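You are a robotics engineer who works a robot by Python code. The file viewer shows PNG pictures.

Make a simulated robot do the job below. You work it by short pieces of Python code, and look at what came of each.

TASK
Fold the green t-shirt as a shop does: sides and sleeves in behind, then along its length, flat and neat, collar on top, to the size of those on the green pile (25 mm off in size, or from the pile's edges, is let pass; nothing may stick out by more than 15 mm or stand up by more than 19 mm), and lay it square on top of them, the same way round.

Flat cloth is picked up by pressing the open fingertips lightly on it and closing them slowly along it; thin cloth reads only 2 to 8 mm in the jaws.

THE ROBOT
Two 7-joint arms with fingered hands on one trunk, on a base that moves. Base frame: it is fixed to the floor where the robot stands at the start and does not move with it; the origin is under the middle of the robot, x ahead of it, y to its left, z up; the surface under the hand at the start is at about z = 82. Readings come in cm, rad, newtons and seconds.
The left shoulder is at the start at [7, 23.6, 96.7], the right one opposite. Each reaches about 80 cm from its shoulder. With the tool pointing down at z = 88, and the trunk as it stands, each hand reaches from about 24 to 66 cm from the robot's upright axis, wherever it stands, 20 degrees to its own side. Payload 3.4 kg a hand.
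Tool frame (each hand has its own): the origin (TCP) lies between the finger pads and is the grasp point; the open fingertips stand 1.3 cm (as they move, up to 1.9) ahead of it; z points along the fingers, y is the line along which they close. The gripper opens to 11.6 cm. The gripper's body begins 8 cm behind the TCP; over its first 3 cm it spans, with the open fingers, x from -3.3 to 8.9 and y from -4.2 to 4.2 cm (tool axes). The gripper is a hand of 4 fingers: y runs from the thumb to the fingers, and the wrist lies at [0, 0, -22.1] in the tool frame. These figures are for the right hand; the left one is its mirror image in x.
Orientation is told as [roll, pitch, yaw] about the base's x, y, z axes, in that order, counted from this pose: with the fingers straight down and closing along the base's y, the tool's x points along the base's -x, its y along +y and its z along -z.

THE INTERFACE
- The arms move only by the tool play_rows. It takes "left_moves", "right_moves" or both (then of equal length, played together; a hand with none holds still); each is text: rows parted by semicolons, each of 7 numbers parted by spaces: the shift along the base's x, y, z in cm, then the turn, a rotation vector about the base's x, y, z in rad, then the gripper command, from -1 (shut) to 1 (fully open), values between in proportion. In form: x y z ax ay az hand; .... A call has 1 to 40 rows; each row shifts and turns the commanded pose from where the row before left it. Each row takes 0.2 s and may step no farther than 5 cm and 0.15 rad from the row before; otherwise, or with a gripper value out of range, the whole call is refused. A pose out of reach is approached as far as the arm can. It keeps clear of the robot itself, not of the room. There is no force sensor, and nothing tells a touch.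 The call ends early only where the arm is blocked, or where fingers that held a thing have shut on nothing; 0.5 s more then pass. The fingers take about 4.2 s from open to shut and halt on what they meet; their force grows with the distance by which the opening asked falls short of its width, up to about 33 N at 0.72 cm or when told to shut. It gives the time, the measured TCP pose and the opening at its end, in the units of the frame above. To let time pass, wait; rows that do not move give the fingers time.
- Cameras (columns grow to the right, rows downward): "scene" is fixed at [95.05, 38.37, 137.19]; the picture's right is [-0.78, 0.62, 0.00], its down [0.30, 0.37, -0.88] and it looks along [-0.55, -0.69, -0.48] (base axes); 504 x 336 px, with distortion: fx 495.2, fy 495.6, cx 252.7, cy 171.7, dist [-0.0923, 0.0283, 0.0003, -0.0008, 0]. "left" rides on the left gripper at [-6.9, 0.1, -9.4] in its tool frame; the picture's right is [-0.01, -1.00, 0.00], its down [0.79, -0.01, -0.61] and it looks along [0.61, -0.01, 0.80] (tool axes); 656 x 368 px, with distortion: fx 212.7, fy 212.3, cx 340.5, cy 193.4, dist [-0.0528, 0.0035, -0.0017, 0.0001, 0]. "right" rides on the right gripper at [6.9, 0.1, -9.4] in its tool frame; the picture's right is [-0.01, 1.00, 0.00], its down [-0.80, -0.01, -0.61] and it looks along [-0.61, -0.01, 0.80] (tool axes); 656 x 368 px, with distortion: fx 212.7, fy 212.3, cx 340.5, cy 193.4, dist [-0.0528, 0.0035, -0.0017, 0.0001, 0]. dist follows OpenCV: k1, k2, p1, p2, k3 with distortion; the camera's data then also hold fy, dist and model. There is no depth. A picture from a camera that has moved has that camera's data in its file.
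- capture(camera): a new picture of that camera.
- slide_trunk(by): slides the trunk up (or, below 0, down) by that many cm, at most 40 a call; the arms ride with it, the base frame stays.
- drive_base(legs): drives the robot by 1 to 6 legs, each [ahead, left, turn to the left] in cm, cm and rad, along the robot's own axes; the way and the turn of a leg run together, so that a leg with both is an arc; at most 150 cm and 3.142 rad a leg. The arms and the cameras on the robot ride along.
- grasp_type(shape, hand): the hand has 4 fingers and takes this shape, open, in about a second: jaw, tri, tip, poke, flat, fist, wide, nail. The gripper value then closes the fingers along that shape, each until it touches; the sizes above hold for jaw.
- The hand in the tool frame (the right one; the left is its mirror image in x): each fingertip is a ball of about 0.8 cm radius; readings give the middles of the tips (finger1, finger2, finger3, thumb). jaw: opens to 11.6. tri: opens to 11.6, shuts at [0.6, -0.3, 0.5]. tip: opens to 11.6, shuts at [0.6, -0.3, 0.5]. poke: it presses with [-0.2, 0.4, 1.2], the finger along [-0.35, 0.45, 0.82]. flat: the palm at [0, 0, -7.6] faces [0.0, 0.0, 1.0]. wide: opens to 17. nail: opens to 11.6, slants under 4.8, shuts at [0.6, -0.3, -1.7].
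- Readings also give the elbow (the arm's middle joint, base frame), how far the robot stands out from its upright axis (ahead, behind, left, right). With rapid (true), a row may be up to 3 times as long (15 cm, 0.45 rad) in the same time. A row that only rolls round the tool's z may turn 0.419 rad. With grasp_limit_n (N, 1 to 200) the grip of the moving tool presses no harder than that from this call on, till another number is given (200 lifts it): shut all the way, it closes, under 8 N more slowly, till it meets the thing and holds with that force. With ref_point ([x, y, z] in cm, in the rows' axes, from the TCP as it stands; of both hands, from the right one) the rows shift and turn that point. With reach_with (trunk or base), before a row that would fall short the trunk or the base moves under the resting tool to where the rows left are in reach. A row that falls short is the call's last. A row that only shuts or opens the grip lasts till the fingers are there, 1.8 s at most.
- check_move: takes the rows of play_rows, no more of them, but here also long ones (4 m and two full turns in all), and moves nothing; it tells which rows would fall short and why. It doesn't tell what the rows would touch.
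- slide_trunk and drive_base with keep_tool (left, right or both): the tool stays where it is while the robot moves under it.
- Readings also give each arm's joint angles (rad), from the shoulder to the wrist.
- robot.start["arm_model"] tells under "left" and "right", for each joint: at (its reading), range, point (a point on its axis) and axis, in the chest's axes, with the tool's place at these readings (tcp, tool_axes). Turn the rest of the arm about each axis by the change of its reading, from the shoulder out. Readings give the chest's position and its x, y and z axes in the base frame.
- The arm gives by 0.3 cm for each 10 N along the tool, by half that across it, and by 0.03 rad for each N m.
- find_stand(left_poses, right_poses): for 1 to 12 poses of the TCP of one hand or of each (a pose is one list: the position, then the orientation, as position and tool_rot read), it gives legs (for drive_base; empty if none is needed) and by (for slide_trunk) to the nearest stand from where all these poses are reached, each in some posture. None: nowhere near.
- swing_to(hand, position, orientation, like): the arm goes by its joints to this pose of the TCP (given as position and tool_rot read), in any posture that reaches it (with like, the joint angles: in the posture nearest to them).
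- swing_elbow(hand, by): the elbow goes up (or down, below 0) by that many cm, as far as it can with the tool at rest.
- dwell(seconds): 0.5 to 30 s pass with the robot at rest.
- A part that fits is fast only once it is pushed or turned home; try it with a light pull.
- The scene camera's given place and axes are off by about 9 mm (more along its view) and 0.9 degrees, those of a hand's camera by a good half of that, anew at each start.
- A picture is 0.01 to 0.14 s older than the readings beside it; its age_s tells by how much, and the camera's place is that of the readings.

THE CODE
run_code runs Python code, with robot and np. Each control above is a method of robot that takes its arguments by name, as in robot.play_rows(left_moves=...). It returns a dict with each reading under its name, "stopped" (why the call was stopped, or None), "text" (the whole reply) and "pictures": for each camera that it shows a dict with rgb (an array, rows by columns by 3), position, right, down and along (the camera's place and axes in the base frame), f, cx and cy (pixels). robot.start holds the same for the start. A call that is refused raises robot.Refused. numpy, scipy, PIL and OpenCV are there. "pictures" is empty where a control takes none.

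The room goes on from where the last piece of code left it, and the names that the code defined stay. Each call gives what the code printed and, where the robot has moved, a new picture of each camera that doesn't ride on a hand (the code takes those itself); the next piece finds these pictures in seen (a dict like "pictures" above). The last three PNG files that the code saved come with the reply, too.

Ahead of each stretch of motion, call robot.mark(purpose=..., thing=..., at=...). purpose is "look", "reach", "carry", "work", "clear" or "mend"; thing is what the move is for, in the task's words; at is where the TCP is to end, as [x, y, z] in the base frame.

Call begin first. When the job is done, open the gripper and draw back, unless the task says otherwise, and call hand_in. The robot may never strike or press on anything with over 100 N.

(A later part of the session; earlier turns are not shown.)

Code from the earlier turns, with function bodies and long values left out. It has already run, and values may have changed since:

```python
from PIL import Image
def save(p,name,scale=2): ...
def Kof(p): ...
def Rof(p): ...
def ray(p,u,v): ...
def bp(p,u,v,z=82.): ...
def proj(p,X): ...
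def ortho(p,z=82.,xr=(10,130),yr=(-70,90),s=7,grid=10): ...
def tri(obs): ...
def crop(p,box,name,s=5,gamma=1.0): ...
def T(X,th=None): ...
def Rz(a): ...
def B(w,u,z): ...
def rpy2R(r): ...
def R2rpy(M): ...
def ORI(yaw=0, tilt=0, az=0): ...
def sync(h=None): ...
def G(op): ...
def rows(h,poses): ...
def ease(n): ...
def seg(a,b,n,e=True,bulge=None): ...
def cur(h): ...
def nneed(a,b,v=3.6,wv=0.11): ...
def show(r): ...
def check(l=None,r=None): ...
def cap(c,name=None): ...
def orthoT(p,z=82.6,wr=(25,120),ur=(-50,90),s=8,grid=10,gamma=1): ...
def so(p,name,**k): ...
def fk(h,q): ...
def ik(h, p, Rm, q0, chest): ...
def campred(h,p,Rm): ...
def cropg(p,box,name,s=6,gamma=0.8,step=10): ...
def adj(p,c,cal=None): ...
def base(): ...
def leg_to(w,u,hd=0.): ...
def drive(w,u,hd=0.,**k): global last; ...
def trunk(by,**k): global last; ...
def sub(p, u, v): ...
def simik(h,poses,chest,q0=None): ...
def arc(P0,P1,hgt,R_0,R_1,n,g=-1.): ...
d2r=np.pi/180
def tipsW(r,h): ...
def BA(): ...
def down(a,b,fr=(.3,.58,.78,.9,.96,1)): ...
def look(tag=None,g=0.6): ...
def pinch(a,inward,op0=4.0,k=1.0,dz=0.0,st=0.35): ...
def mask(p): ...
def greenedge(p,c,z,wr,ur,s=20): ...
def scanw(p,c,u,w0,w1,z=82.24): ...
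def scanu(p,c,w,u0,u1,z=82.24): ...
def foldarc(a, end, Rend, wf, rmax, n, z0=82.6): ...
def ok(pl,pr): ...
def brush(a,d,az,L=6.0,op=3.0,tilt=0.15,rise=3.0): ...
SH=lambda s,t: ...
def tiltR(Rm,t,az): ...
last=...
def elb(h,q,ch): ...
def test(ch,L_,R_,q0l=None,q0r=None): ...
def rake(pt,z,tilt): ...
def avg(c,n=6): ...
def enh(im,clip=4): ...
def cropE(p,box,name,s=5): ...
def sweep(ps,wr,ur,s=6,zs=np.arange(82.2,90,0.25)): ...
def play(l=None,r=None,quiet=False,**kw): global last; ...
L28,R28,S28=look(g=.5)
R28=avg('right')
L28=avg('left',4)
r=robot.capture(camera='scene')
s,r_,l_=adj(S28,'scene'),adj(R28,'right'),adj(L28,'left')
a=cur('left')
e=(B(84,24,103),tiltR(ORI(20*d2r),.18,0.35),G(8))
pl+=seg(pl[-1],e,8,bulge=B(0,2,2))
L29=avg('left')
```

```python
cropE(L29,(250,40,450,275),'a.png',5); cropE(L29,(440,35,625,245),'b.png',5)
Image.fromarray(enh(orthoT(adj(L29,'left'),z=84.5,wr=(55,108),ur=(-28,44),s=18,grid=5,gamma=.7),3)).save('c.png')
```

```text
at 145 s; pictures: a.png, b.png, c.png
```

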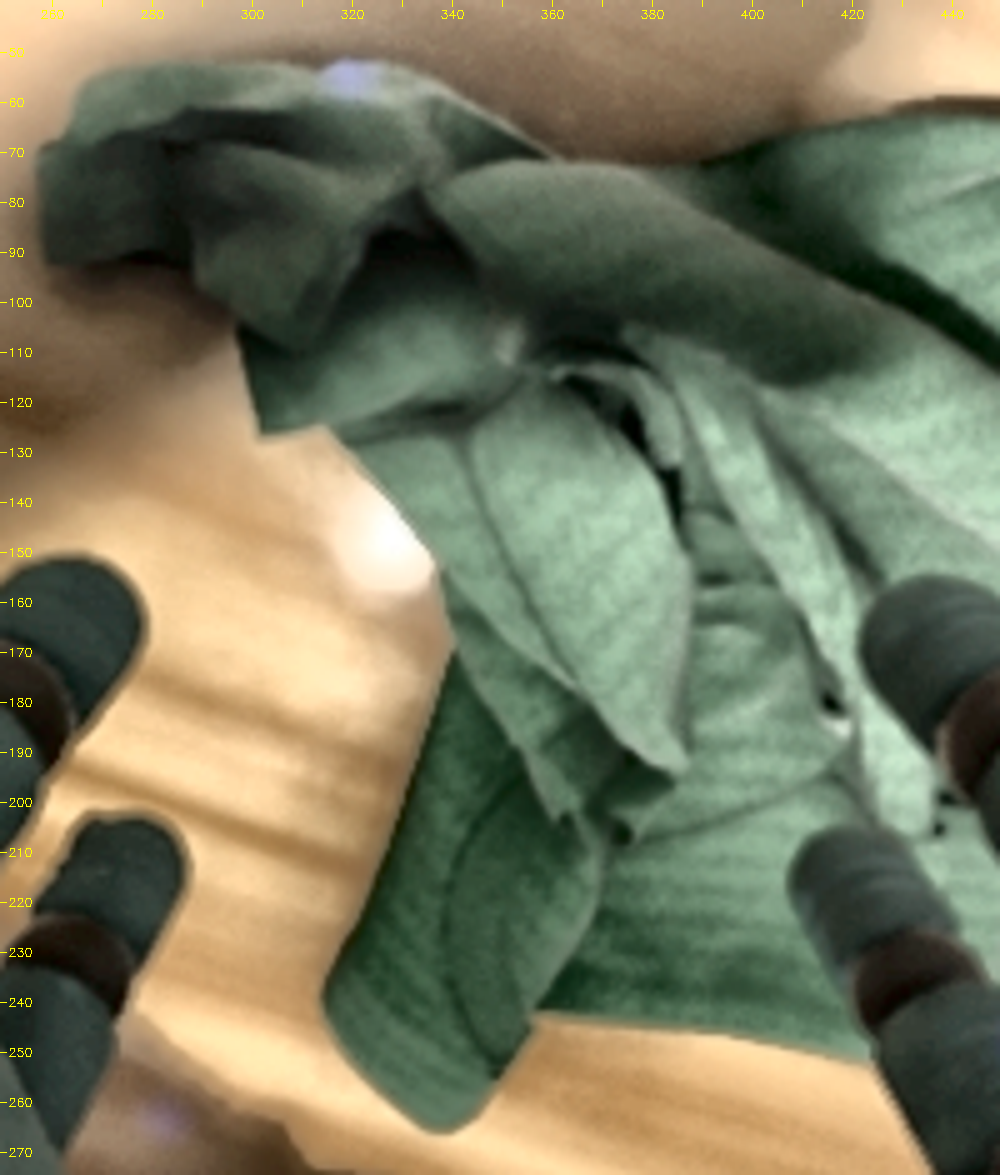

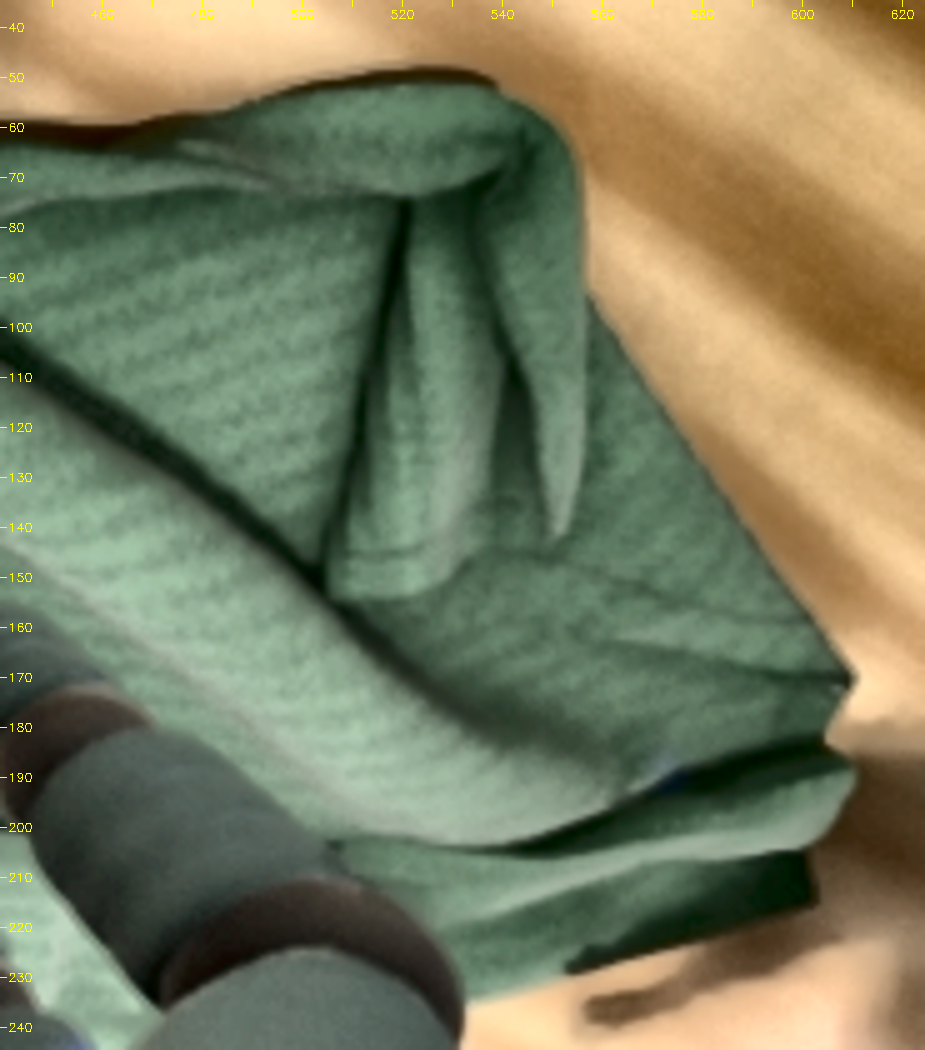

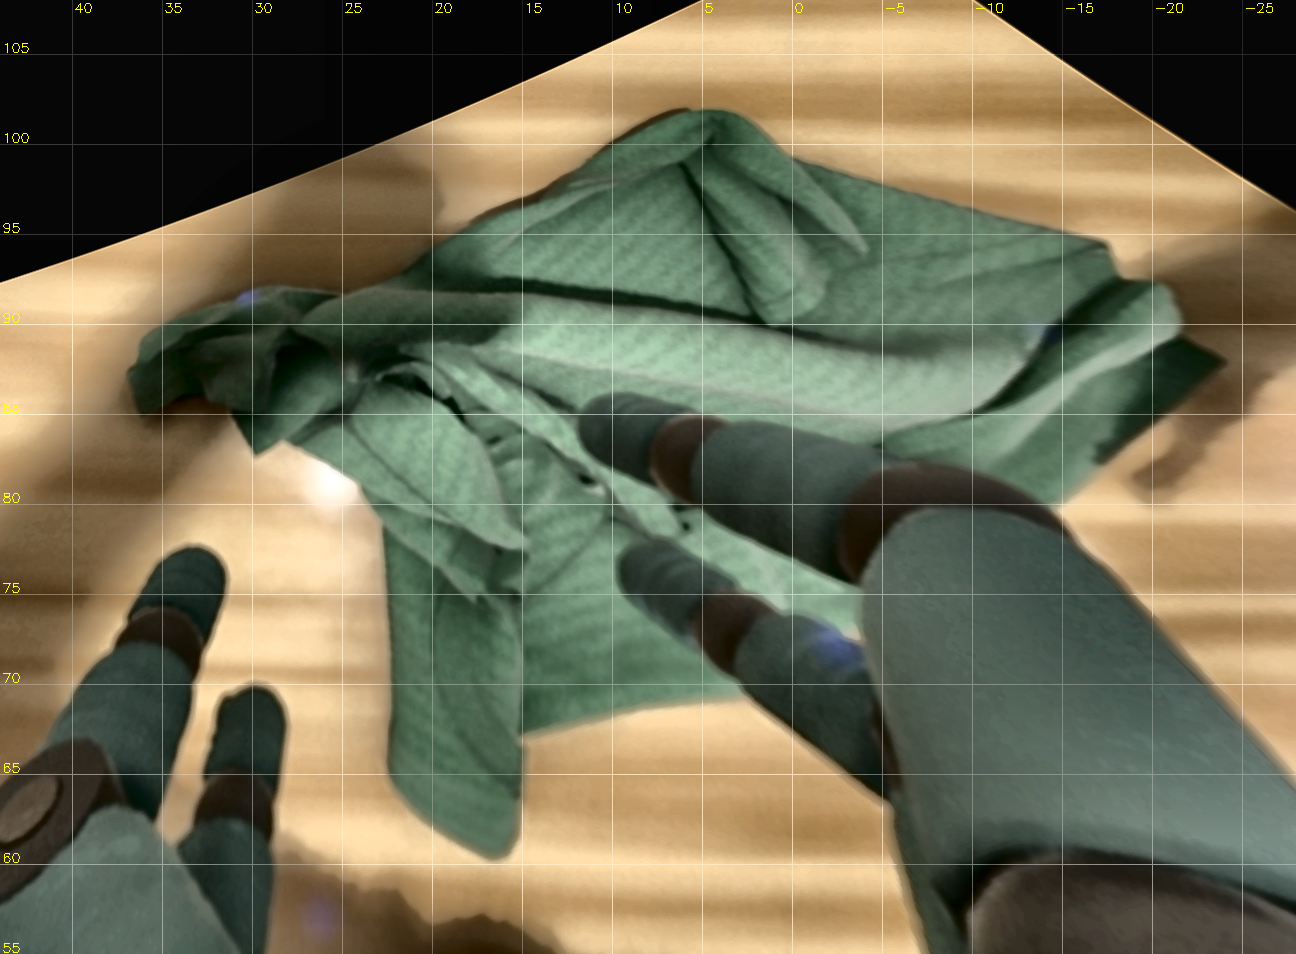

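```python
R29=avg('right'); l9,l8,r9=adj(L29,'left'),adj(L28,'left'),adj(R29,'right')
for nm,ob in dict(shoulder=[(l9,386,193),(l8,358,334)],seam_root=[(l9,344,127),(l8,380,277)],upedge=[(l9,387,160),(l8,397,323)],lowedge=[(l9,363,178),(l8,352,318)],hemc=[(l9,505,153),(r9,344,224)],hem2=[(l9,536,145),(r9,317,218)],hem3=[(l9,551,142),(r9,306,217)],cone=[(l9,521,75),(r9,314,255)]).items():
    X,e=tri(ob); print(nm,T(X).round(1),e)
cropE(R29,(285,200,460,320),'a.png',7)
```

```text
shoulder [78.4 15.5 86.3] [array([-0.3,  0.4]), array([ 0.5, -0.2])]
seam_root [84.8 24.5 84.9] [array([ 0.1, -0.2]), array([-0.3,  0.1])]
upedge [83.6 17.7 86.8] [array([ 1.9, -2.9]), array([-3.8,  1.2])]
lowedge [79.4 19.4 86. ] [array([ 0.1, -0.2]), array([-0.3,  0.1])]
hemc [90.   0.5 83.5] [array([ 0.3, -0.2]), array([ 0.2, -0.1])]
hem2 [93.  -3.2 83.7] [array([ 1.3, -0.7]), array([ 1. , -0.4])]
hem3 [94.2 -4.6 84.1] [array([ 1.1, -0.6]), array([ 0.8, -0.4])]
cone [99.5  5.2 83.3] [array([ 1.2, -0.9]), array([ 0.6, -0.3])]
at 145 s; pictures: a.png
```

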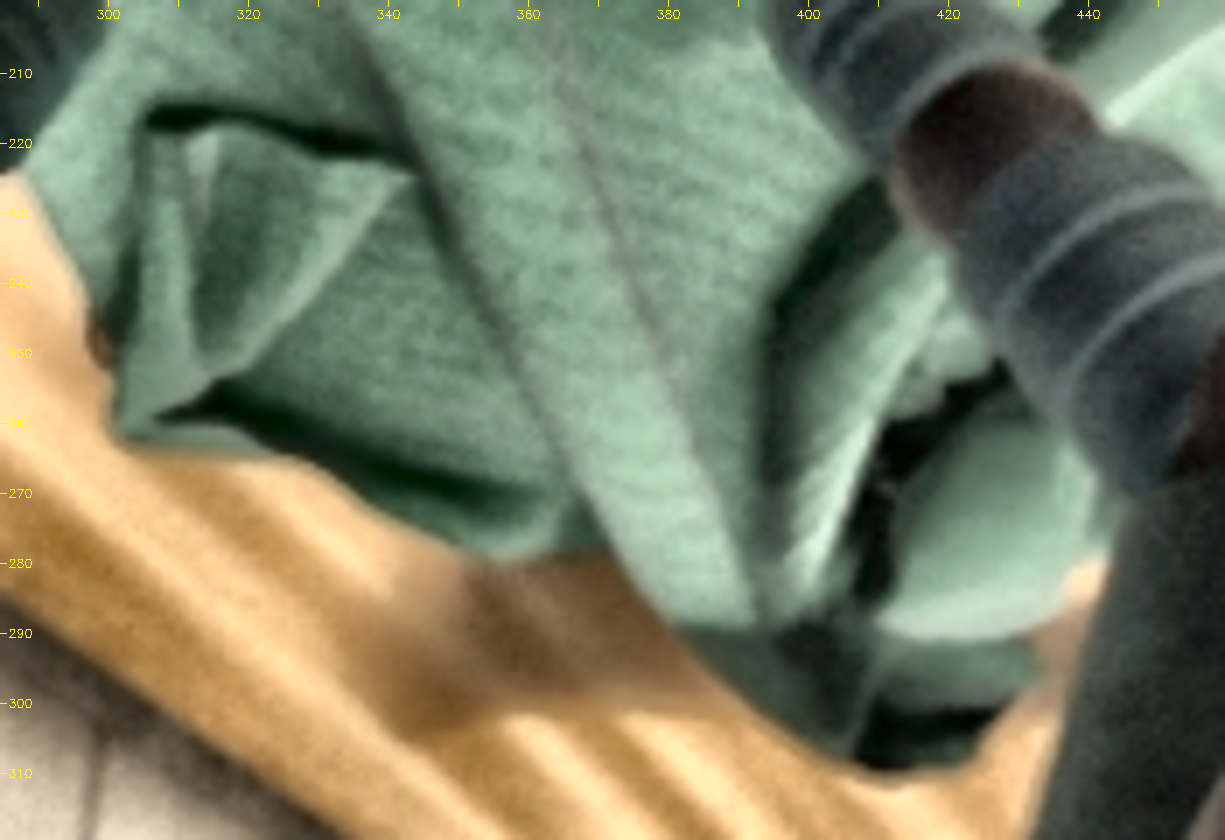

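```python
PL=np.array([80.4,17.4]); PR=np.array([94.6,1.0])
robot.mark(purpose='mend',thing='far shoulder and far hem corner of the green t-shirt',at=B(*PL,86.3).round(1).tolist())
drive(34,6,0.1,keep_tool='both')
gl=(B(*PL,91),ORI(55*d2r),G(6.5)); gr=(B(*PR,88.5),ORI(30*d2r),G(4.2))
a,b=cur('left'),cur('right'); n=max(nneed(a,gl),nneed(b,gr))
pl,pr=seg(a,gl,n),seg(b,gr,n,bulge=[0,0,1.5]); ok(pl,pr); play(pl,pr); L30,R30,S30=look(g=.5)
```

```text
t 149.4 stopped None base [35.01, -2.02, -0.154] chest z 105.6
  left T [ 84.17  23.76 102.99] cmd [ 84.17  23.76 102.99] rot [0.005, -0.18, 0.089] open 7.8 q [2.203, 0.489, -1.824, 1.485, -1.199, 1.618, -0.389] elb [ 59.  43. 120.]
  right T [ 79.93 -17.22  99.98] cmd [ 79.93 -17.22  99.98] rot [-0.002, -0.005, 0.791] open 5.58 q [2.361, 1.063, -2.0, 1.836, -1.15, 1.738, 1.358] elb [ 58. -37. 116.]
base T [34.408  6.773  0.098]
t 151.7 stopped None base [35.01, -2.02, -0.154] chest z 105.7
  left T [80.36 17.44 90.94] cmd [80.4 17.4 91. ] rot [0.002, -0.002, 0.707] open 6.53 q [2.053, 0.396, -1.93, 1.616, -1.134, 1.407, 0.389] elb [ 62.  41. 117.]
  right T [94.58  1.11 88.47] cmd [94.6  1.  88.5] rot [-0.004, -0.002, 0.274] open 4.22 q [1.883, 0.241, -2.007, 0.97, -1.122, 1.457, 1.784] elb [ 70. -17. 113.]
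at 152 s; pictures: scene, left.png, right.png, scene.png
```

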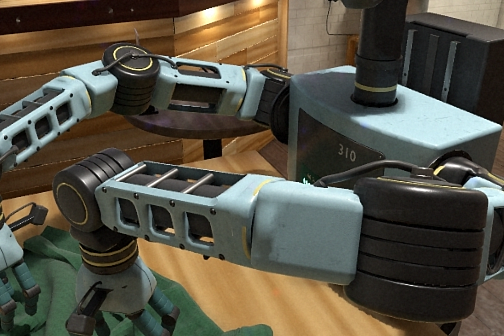

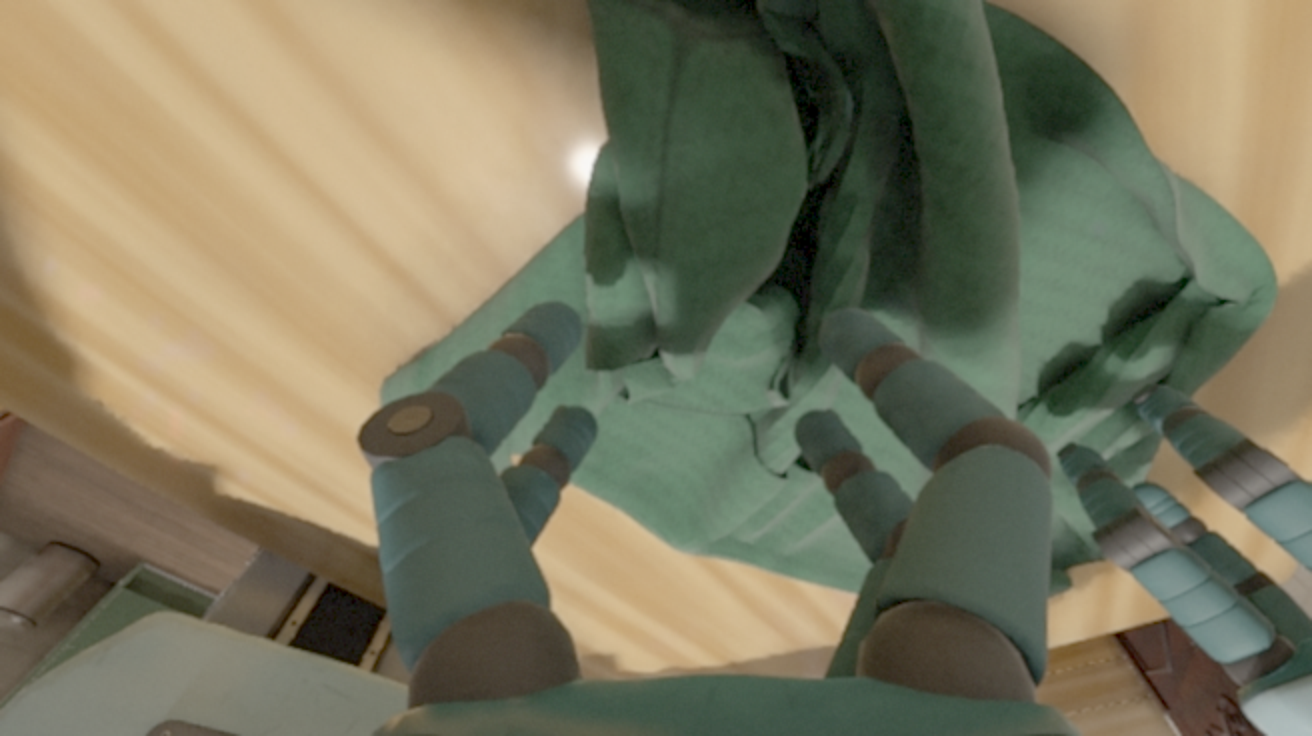

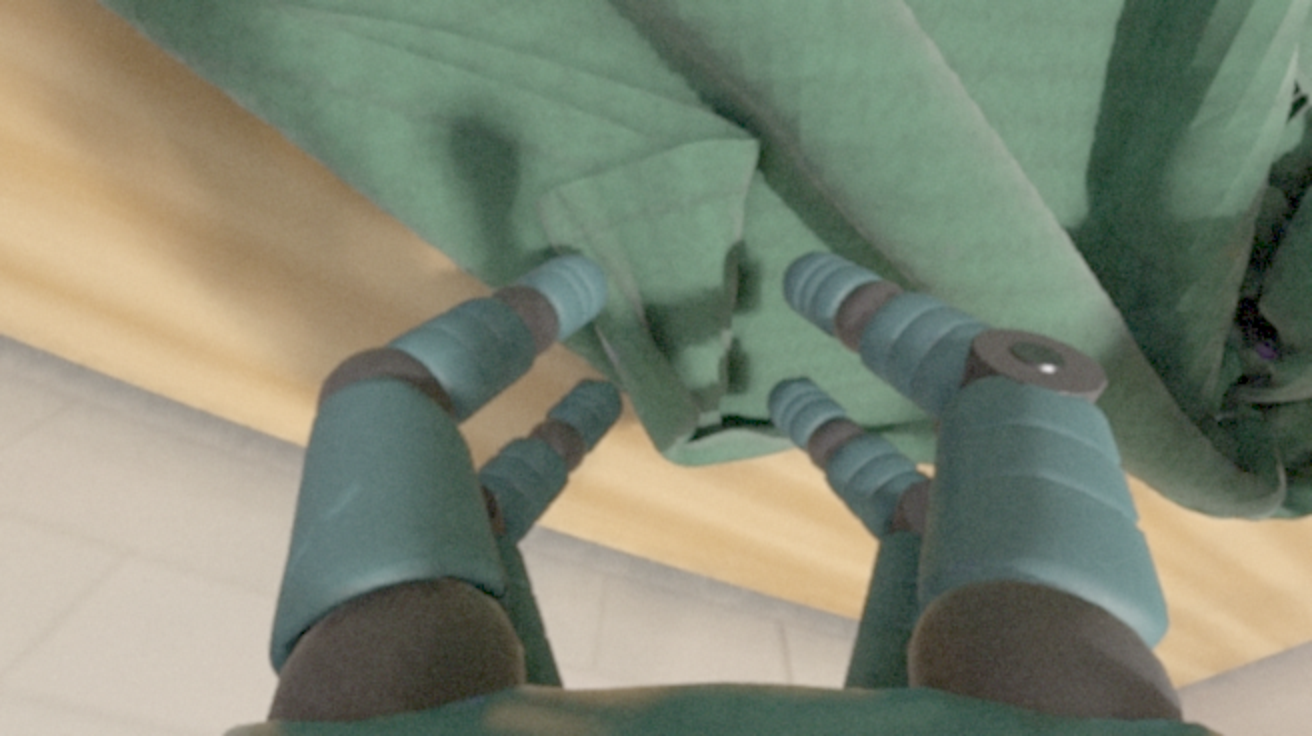

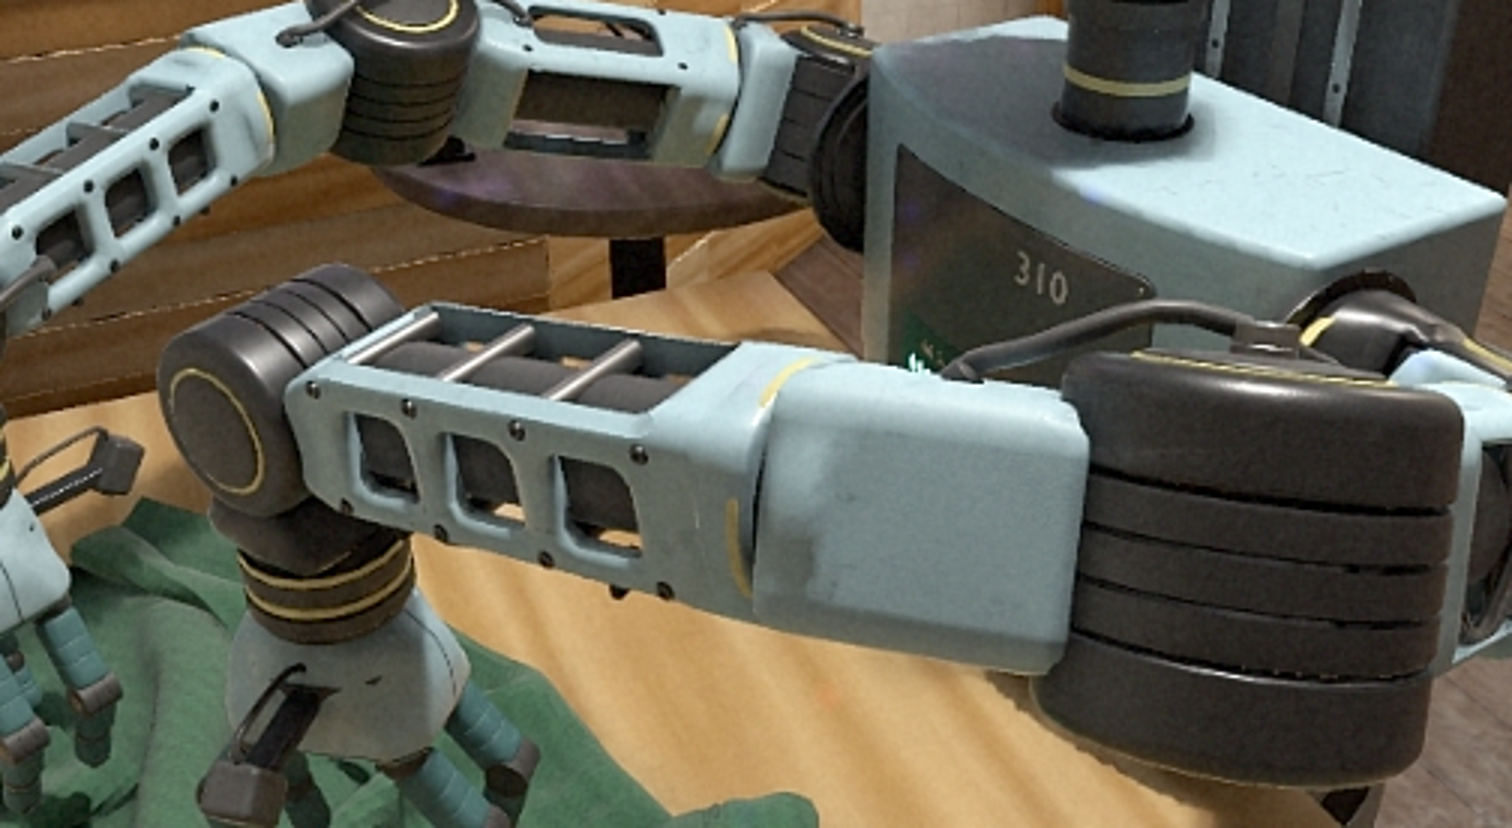

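```python
import inspect
L,R,S=look()
print(base())
print(T(cur('left')[0]),T(cur('right')[0]))
```

```text
(np.float64(34.40790222894291), np.float64(6.773238826699175), 0.098)
[80.4 17.4 91. ] [94.6  1.  88.5]
at 152 s; pictures: left.png, right.png, scene.png
```

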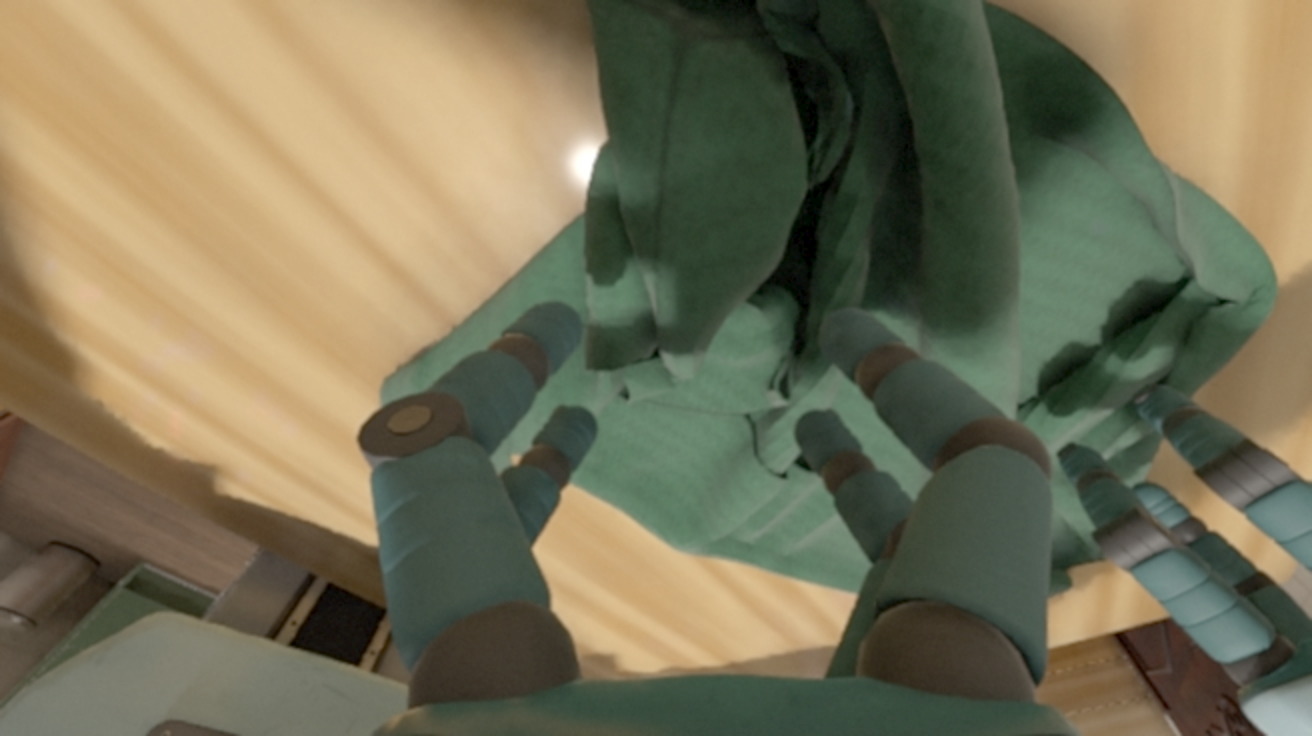

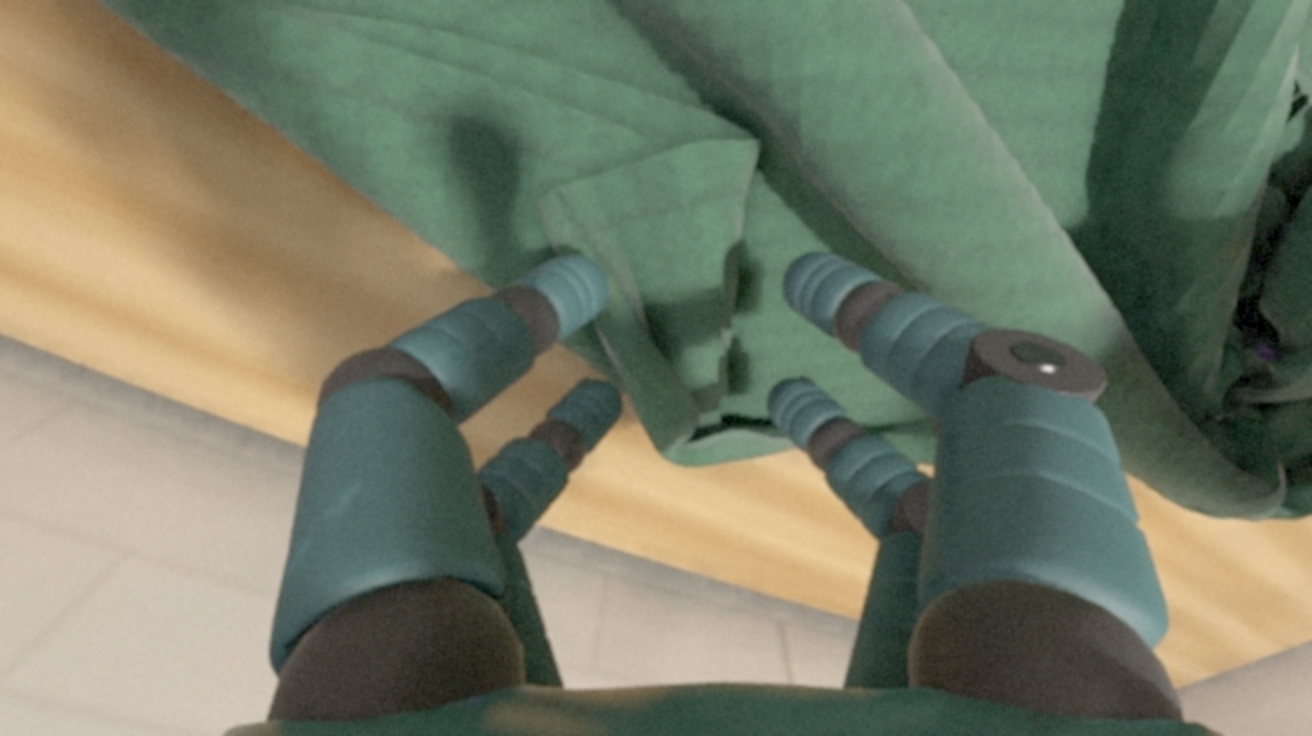

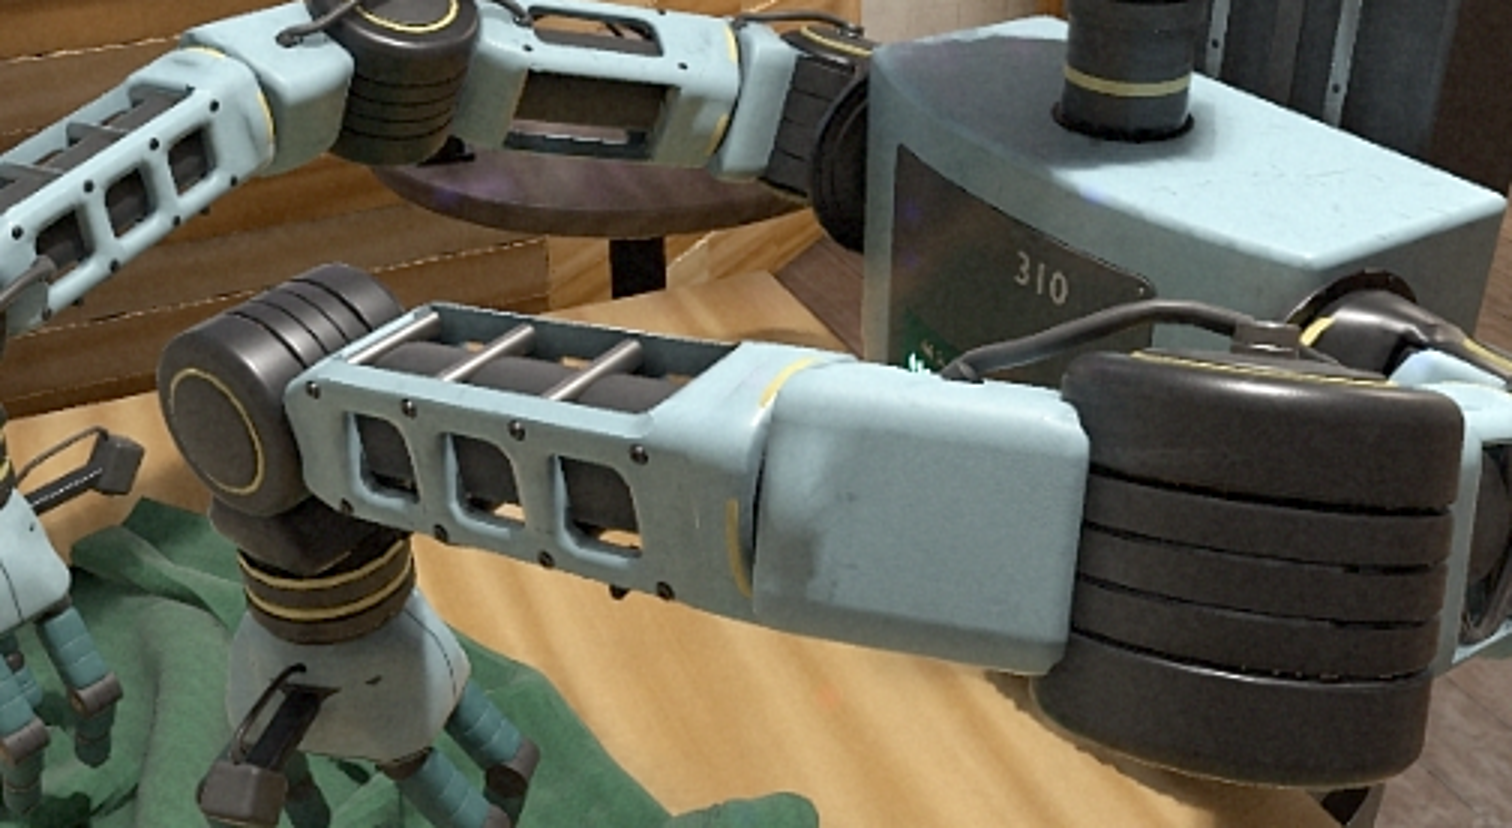

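```python
from PIL import ImageDraw
def tips(pT,Rm,op):
    P=B(*pT); out=[]
    for x in (1.9,-1.9):
        for y in (1,-1):
            out.append(P+Rm@np.array([x,y*(op/2+0.8),0.5]))
    return out
```

```text
at 152 s; pictures: none, as the robot has not moved
```

```python
def overlay(p,c,pts,name,box=(200,80,480,300),s=5,g=0.6):
    q=adj(p,c); a=(255*(p['rgb']/255.)**g).astype('u1')
    im=Image.fromarray(a).crop(box); im=im.resize((im.width*s,im.height*s),Image.BICUBIC); d=ImageDraw.Draw(im)
    for X,col in pts:
        u,v=proj(q,X); x,y=(u+.5-box[0])*s,(v+.5-box[1])*s
        d.ellipse([x-6,y-6,x+6,y+6],outline=col,width=2)
    im.save(name)
pl=(79.9,17.7,86.3); pr=(94.6,1.0,83.85)
overlay(avg('left'),'left',[(x,'red') for x in tips(pl,ORI(55*d2r),6.5)]+[(x,'yellow') for x in tips(pl,ORI(55*d2r),0)]+[(B(78.4,15.5,86.3),'cyan')],'left.png')
overlay(avg('right'),'right',[(x,'red') for x in tips(pr,ORI(30*d2r),4.2)]+[(x,'yellow') for x in tips(pr,ORI(30*d2r),0)]+[(B(90,0.5,83.5),'cyan')],'right.png')
```

```text
at 152 s; pictures: left.png, right.png
```

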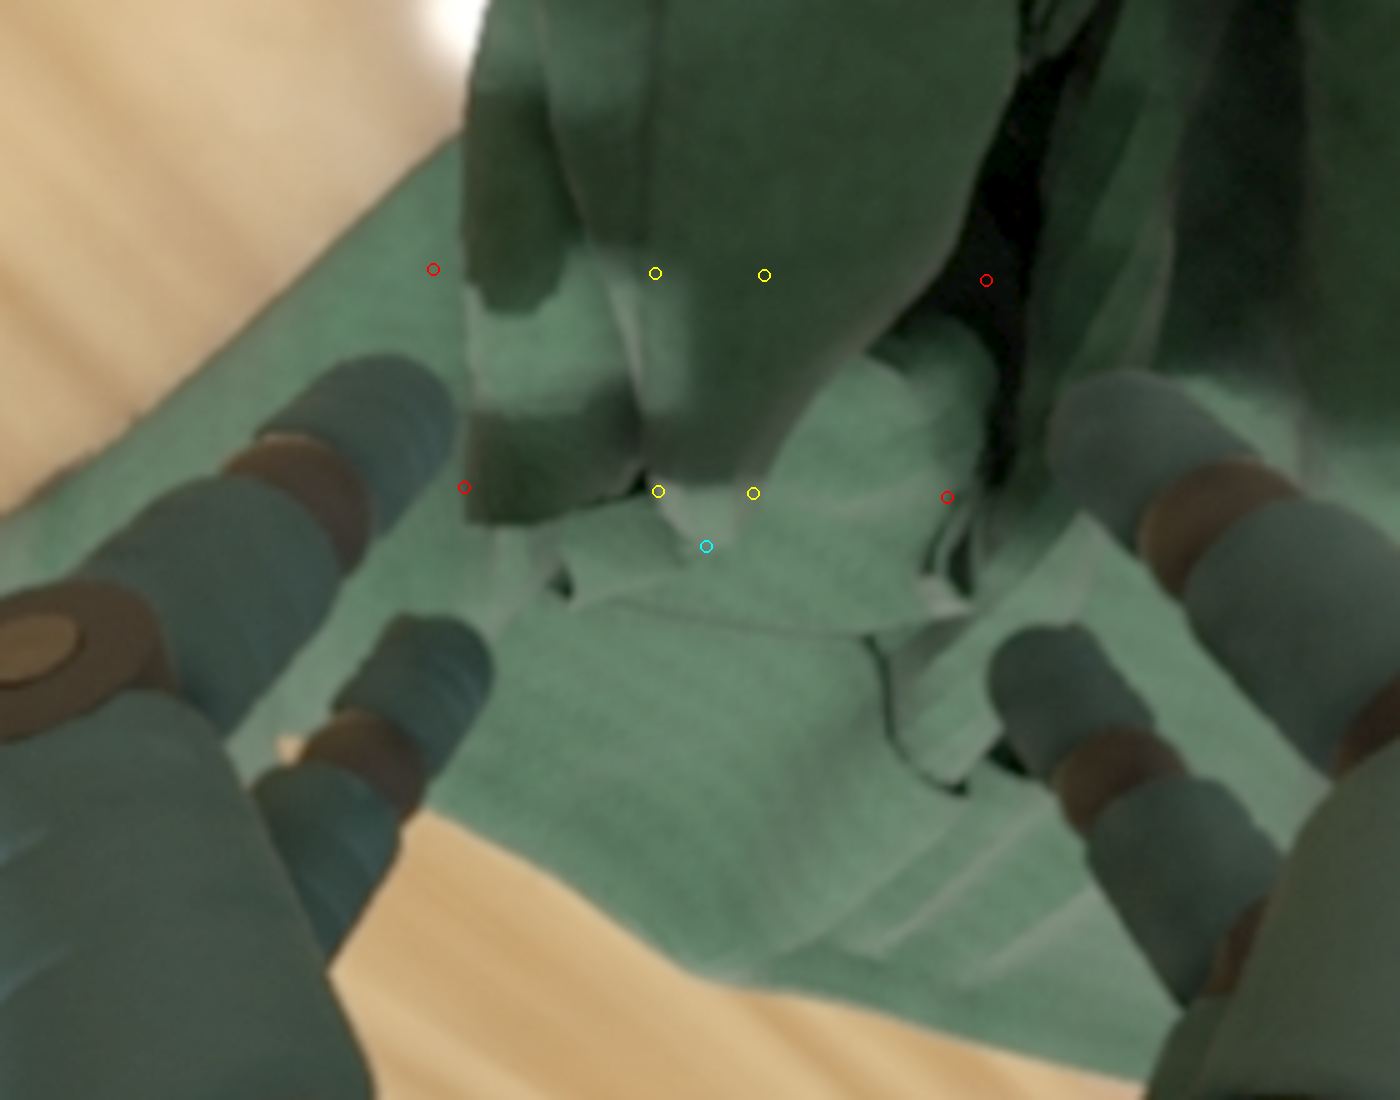

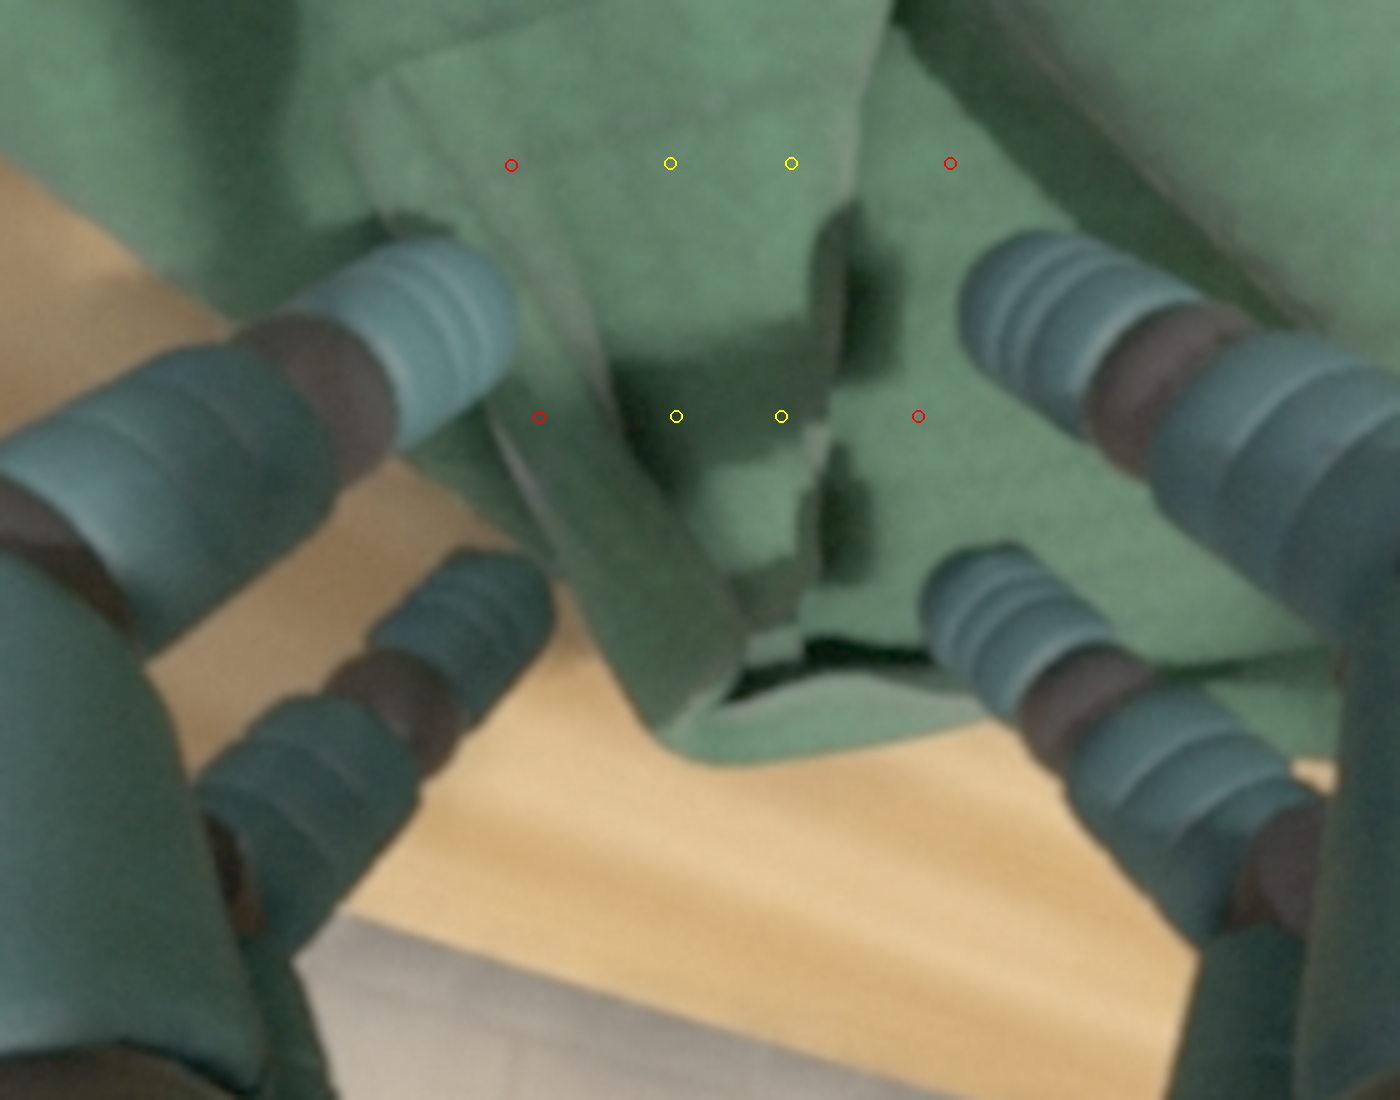

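```python
robot.mark(purpose='mend',thing='green t-shirt',at=list(B(*pl)))
aL=(B(*pl),ORI(55*d2r),G(6.5)); aR=(B(94.7,0.8,83.8),ORI(30*d2r),G(4.6))
l=down(cur('left'),aL); r=down(cur('right'),aR)
pL=pinch(aL,(0,0,0),6.5,0,0.0,0.45); pR=pinch(aR,(0,0,0),4.6,0,0.0,0.3)
n=max(len(pL),len(pR)); pL+= [pL[-1]]*(n-len(pL)); pR+=[pR[-1]]*(n-len(pR))
l+=pL; r+=pR
ok(l,r); play(l,r)
L,R,S=look()
```

```text
Traceback (most recent call last):
  File "code73", line 4, in <module>
    pL=pinch(aL,(0,0,0),6.5,0,0.0,0.45); pR=pinch(aR,(0,0,0),4.6,0,0.0,0.3)
  File "code23", line 4, in pinch
    for o in ops: out.append((a[0]+B(*(np.array(inward)*k*(op0-o)/2),dz*(op0-o)/op0),a[1],G(o)))
                                   ~^^^^^^^^^^^^^^^^^^^^^^^^^^^^^^^^^^^^^^^^^^^^^^^^
TypeError: B() takes 3 positional arguments but 4 were given
at 152 s; pictures: none, as the robot has not moved
```

```python
l=down(cur('left'),aL); r=down(cur('right'),aR)
pL=pinch(aL,(0,0),6.5,0,0.0,0.45); pR=pinch(aR,(0,0),4.6,0,0.0,0.3)
n=max(len(pL),len(pR)); pL+= [pL[-1]]*(n-len(pL)); pR+=[pR[-1]]*(n-len(pR))
l+=pL; r+=pR
ok(l,r); play(l,r)
L,R,S=look()
```

```text
t 161.6 stopped None base [35.01, -2.02, -0.154] chest z 105.7
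  left T [79.91 17.71 86.28] cmd [79.9 17.7 86.3] rot [0.002, -0.002, 0.707] open 1.28 q [1.986, 0.408, -1.977, 1.67, -1.208, 1.318, 0.424] elb [ 62.  42. 115.]
  right T [94.67  0.89 83.8 ] cmd [94.7  0.8 83.8] rot [-0.004, -0.002, 0.274] open 1.5 q [1.808, 0.248, -2.032, 0.991, -1.157, 1.374, 1.794] elb [ 71. -18. 111.]
at 162 s; pictures: scene, left.png, right.png, scene.png
```

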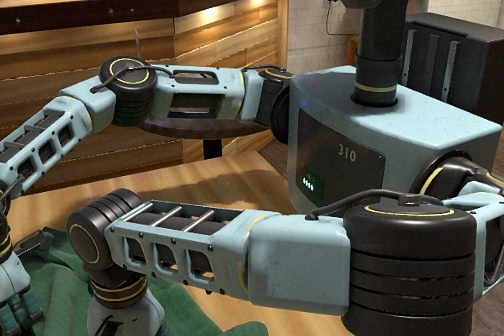

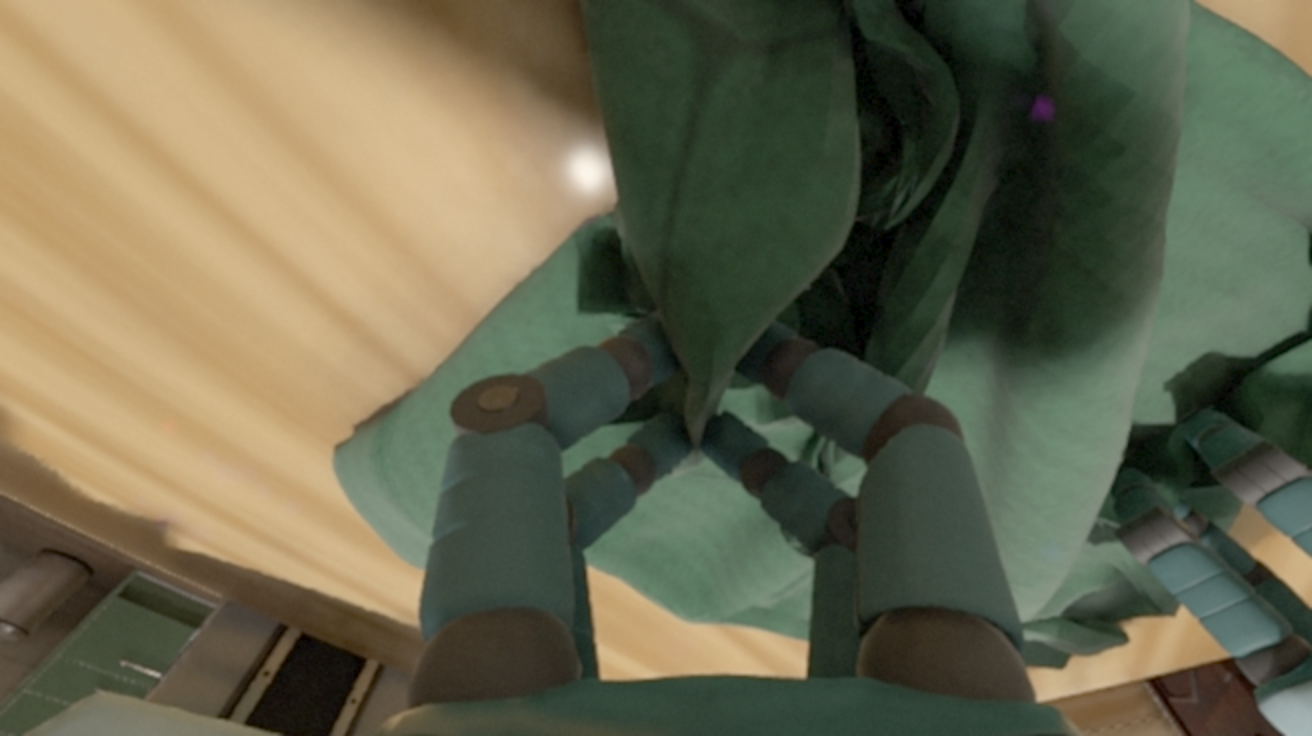

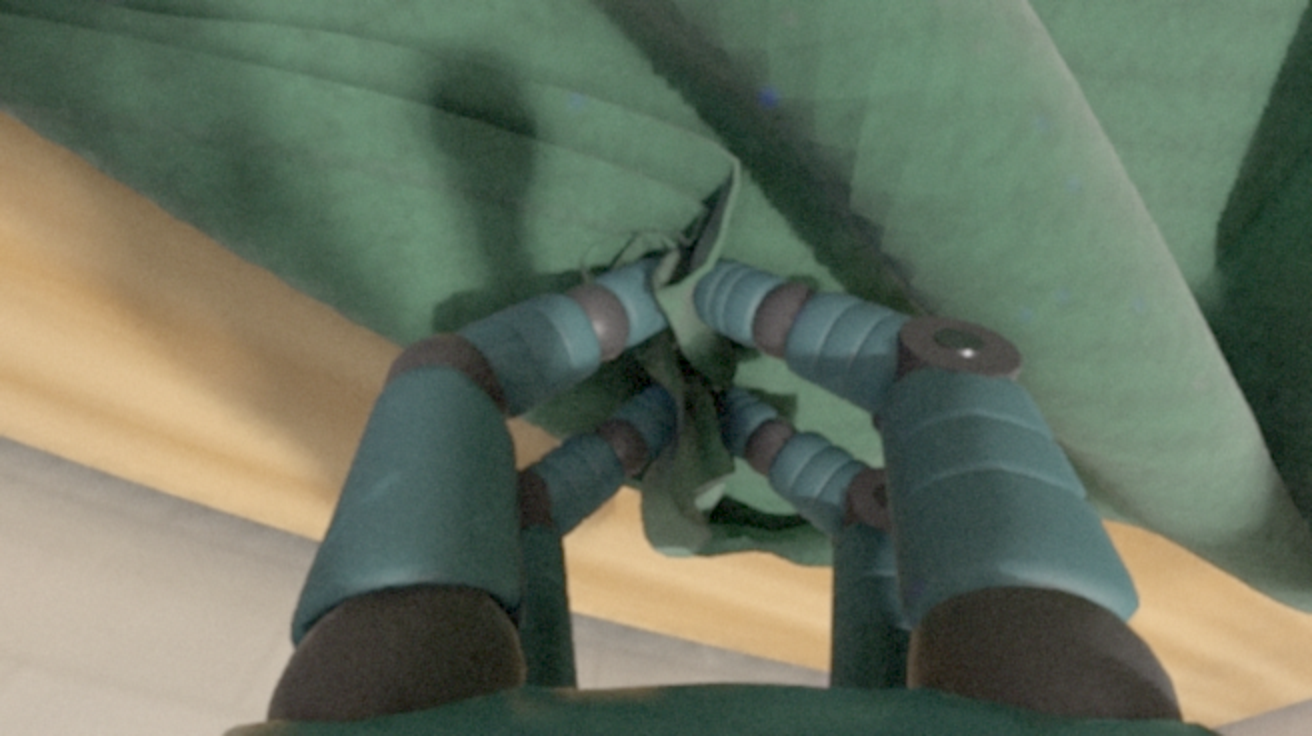

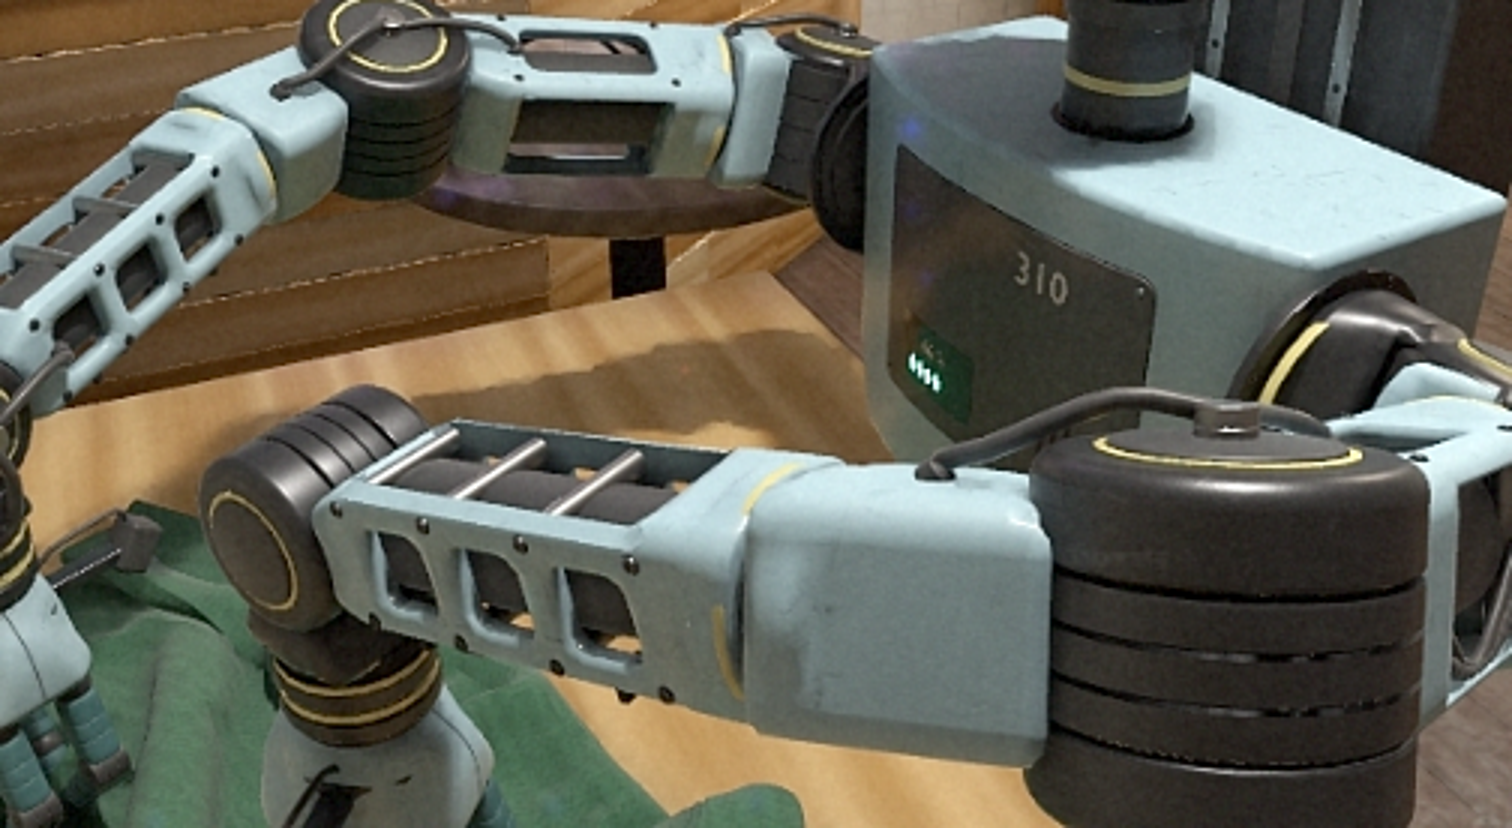

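```python
robot.mark(purpose='mend',thing='green t-shirt',at=list(B(74,30,103)))
bL=(B(74,29,103),ORI(55*d2r),-1.); bR=(B(80,-12,103),ORI(50*d2r),-1.)
l=seg(cur('left'),bL,12,bulge=B(1.5,-3,3)); r=seg(cur('right'),bR,12,bulge=B(3,3,4))
ok(l,r); play(l,r)
L,R,S=look()
```

```text
t 165.3 stopped None base [35.01, -2.02, -0.154] chest z 105.58
  left T [ 73.98  29.02 102.99] cmd [ 74.  29. 103.] rot [0.002, -0.002, 0.705] open 1.28 q [2.325, 0.806, -1.857, 1.815, -1.014, 1.717, 0.26] elb [ 53.  50. 119.]
  right T [ 80.01 -11.85 103.01] cmd [ 80. -12. 103.] rot [0.002, 0.002, 0.623] open 1.46 q [2.368, 0.881, -1.95, 1.751, -1.047, 1.74, 1.614] elb [ 60. -34. 119.]
at 166 s; pictures: scene, left.png, right.png, scene.png
```

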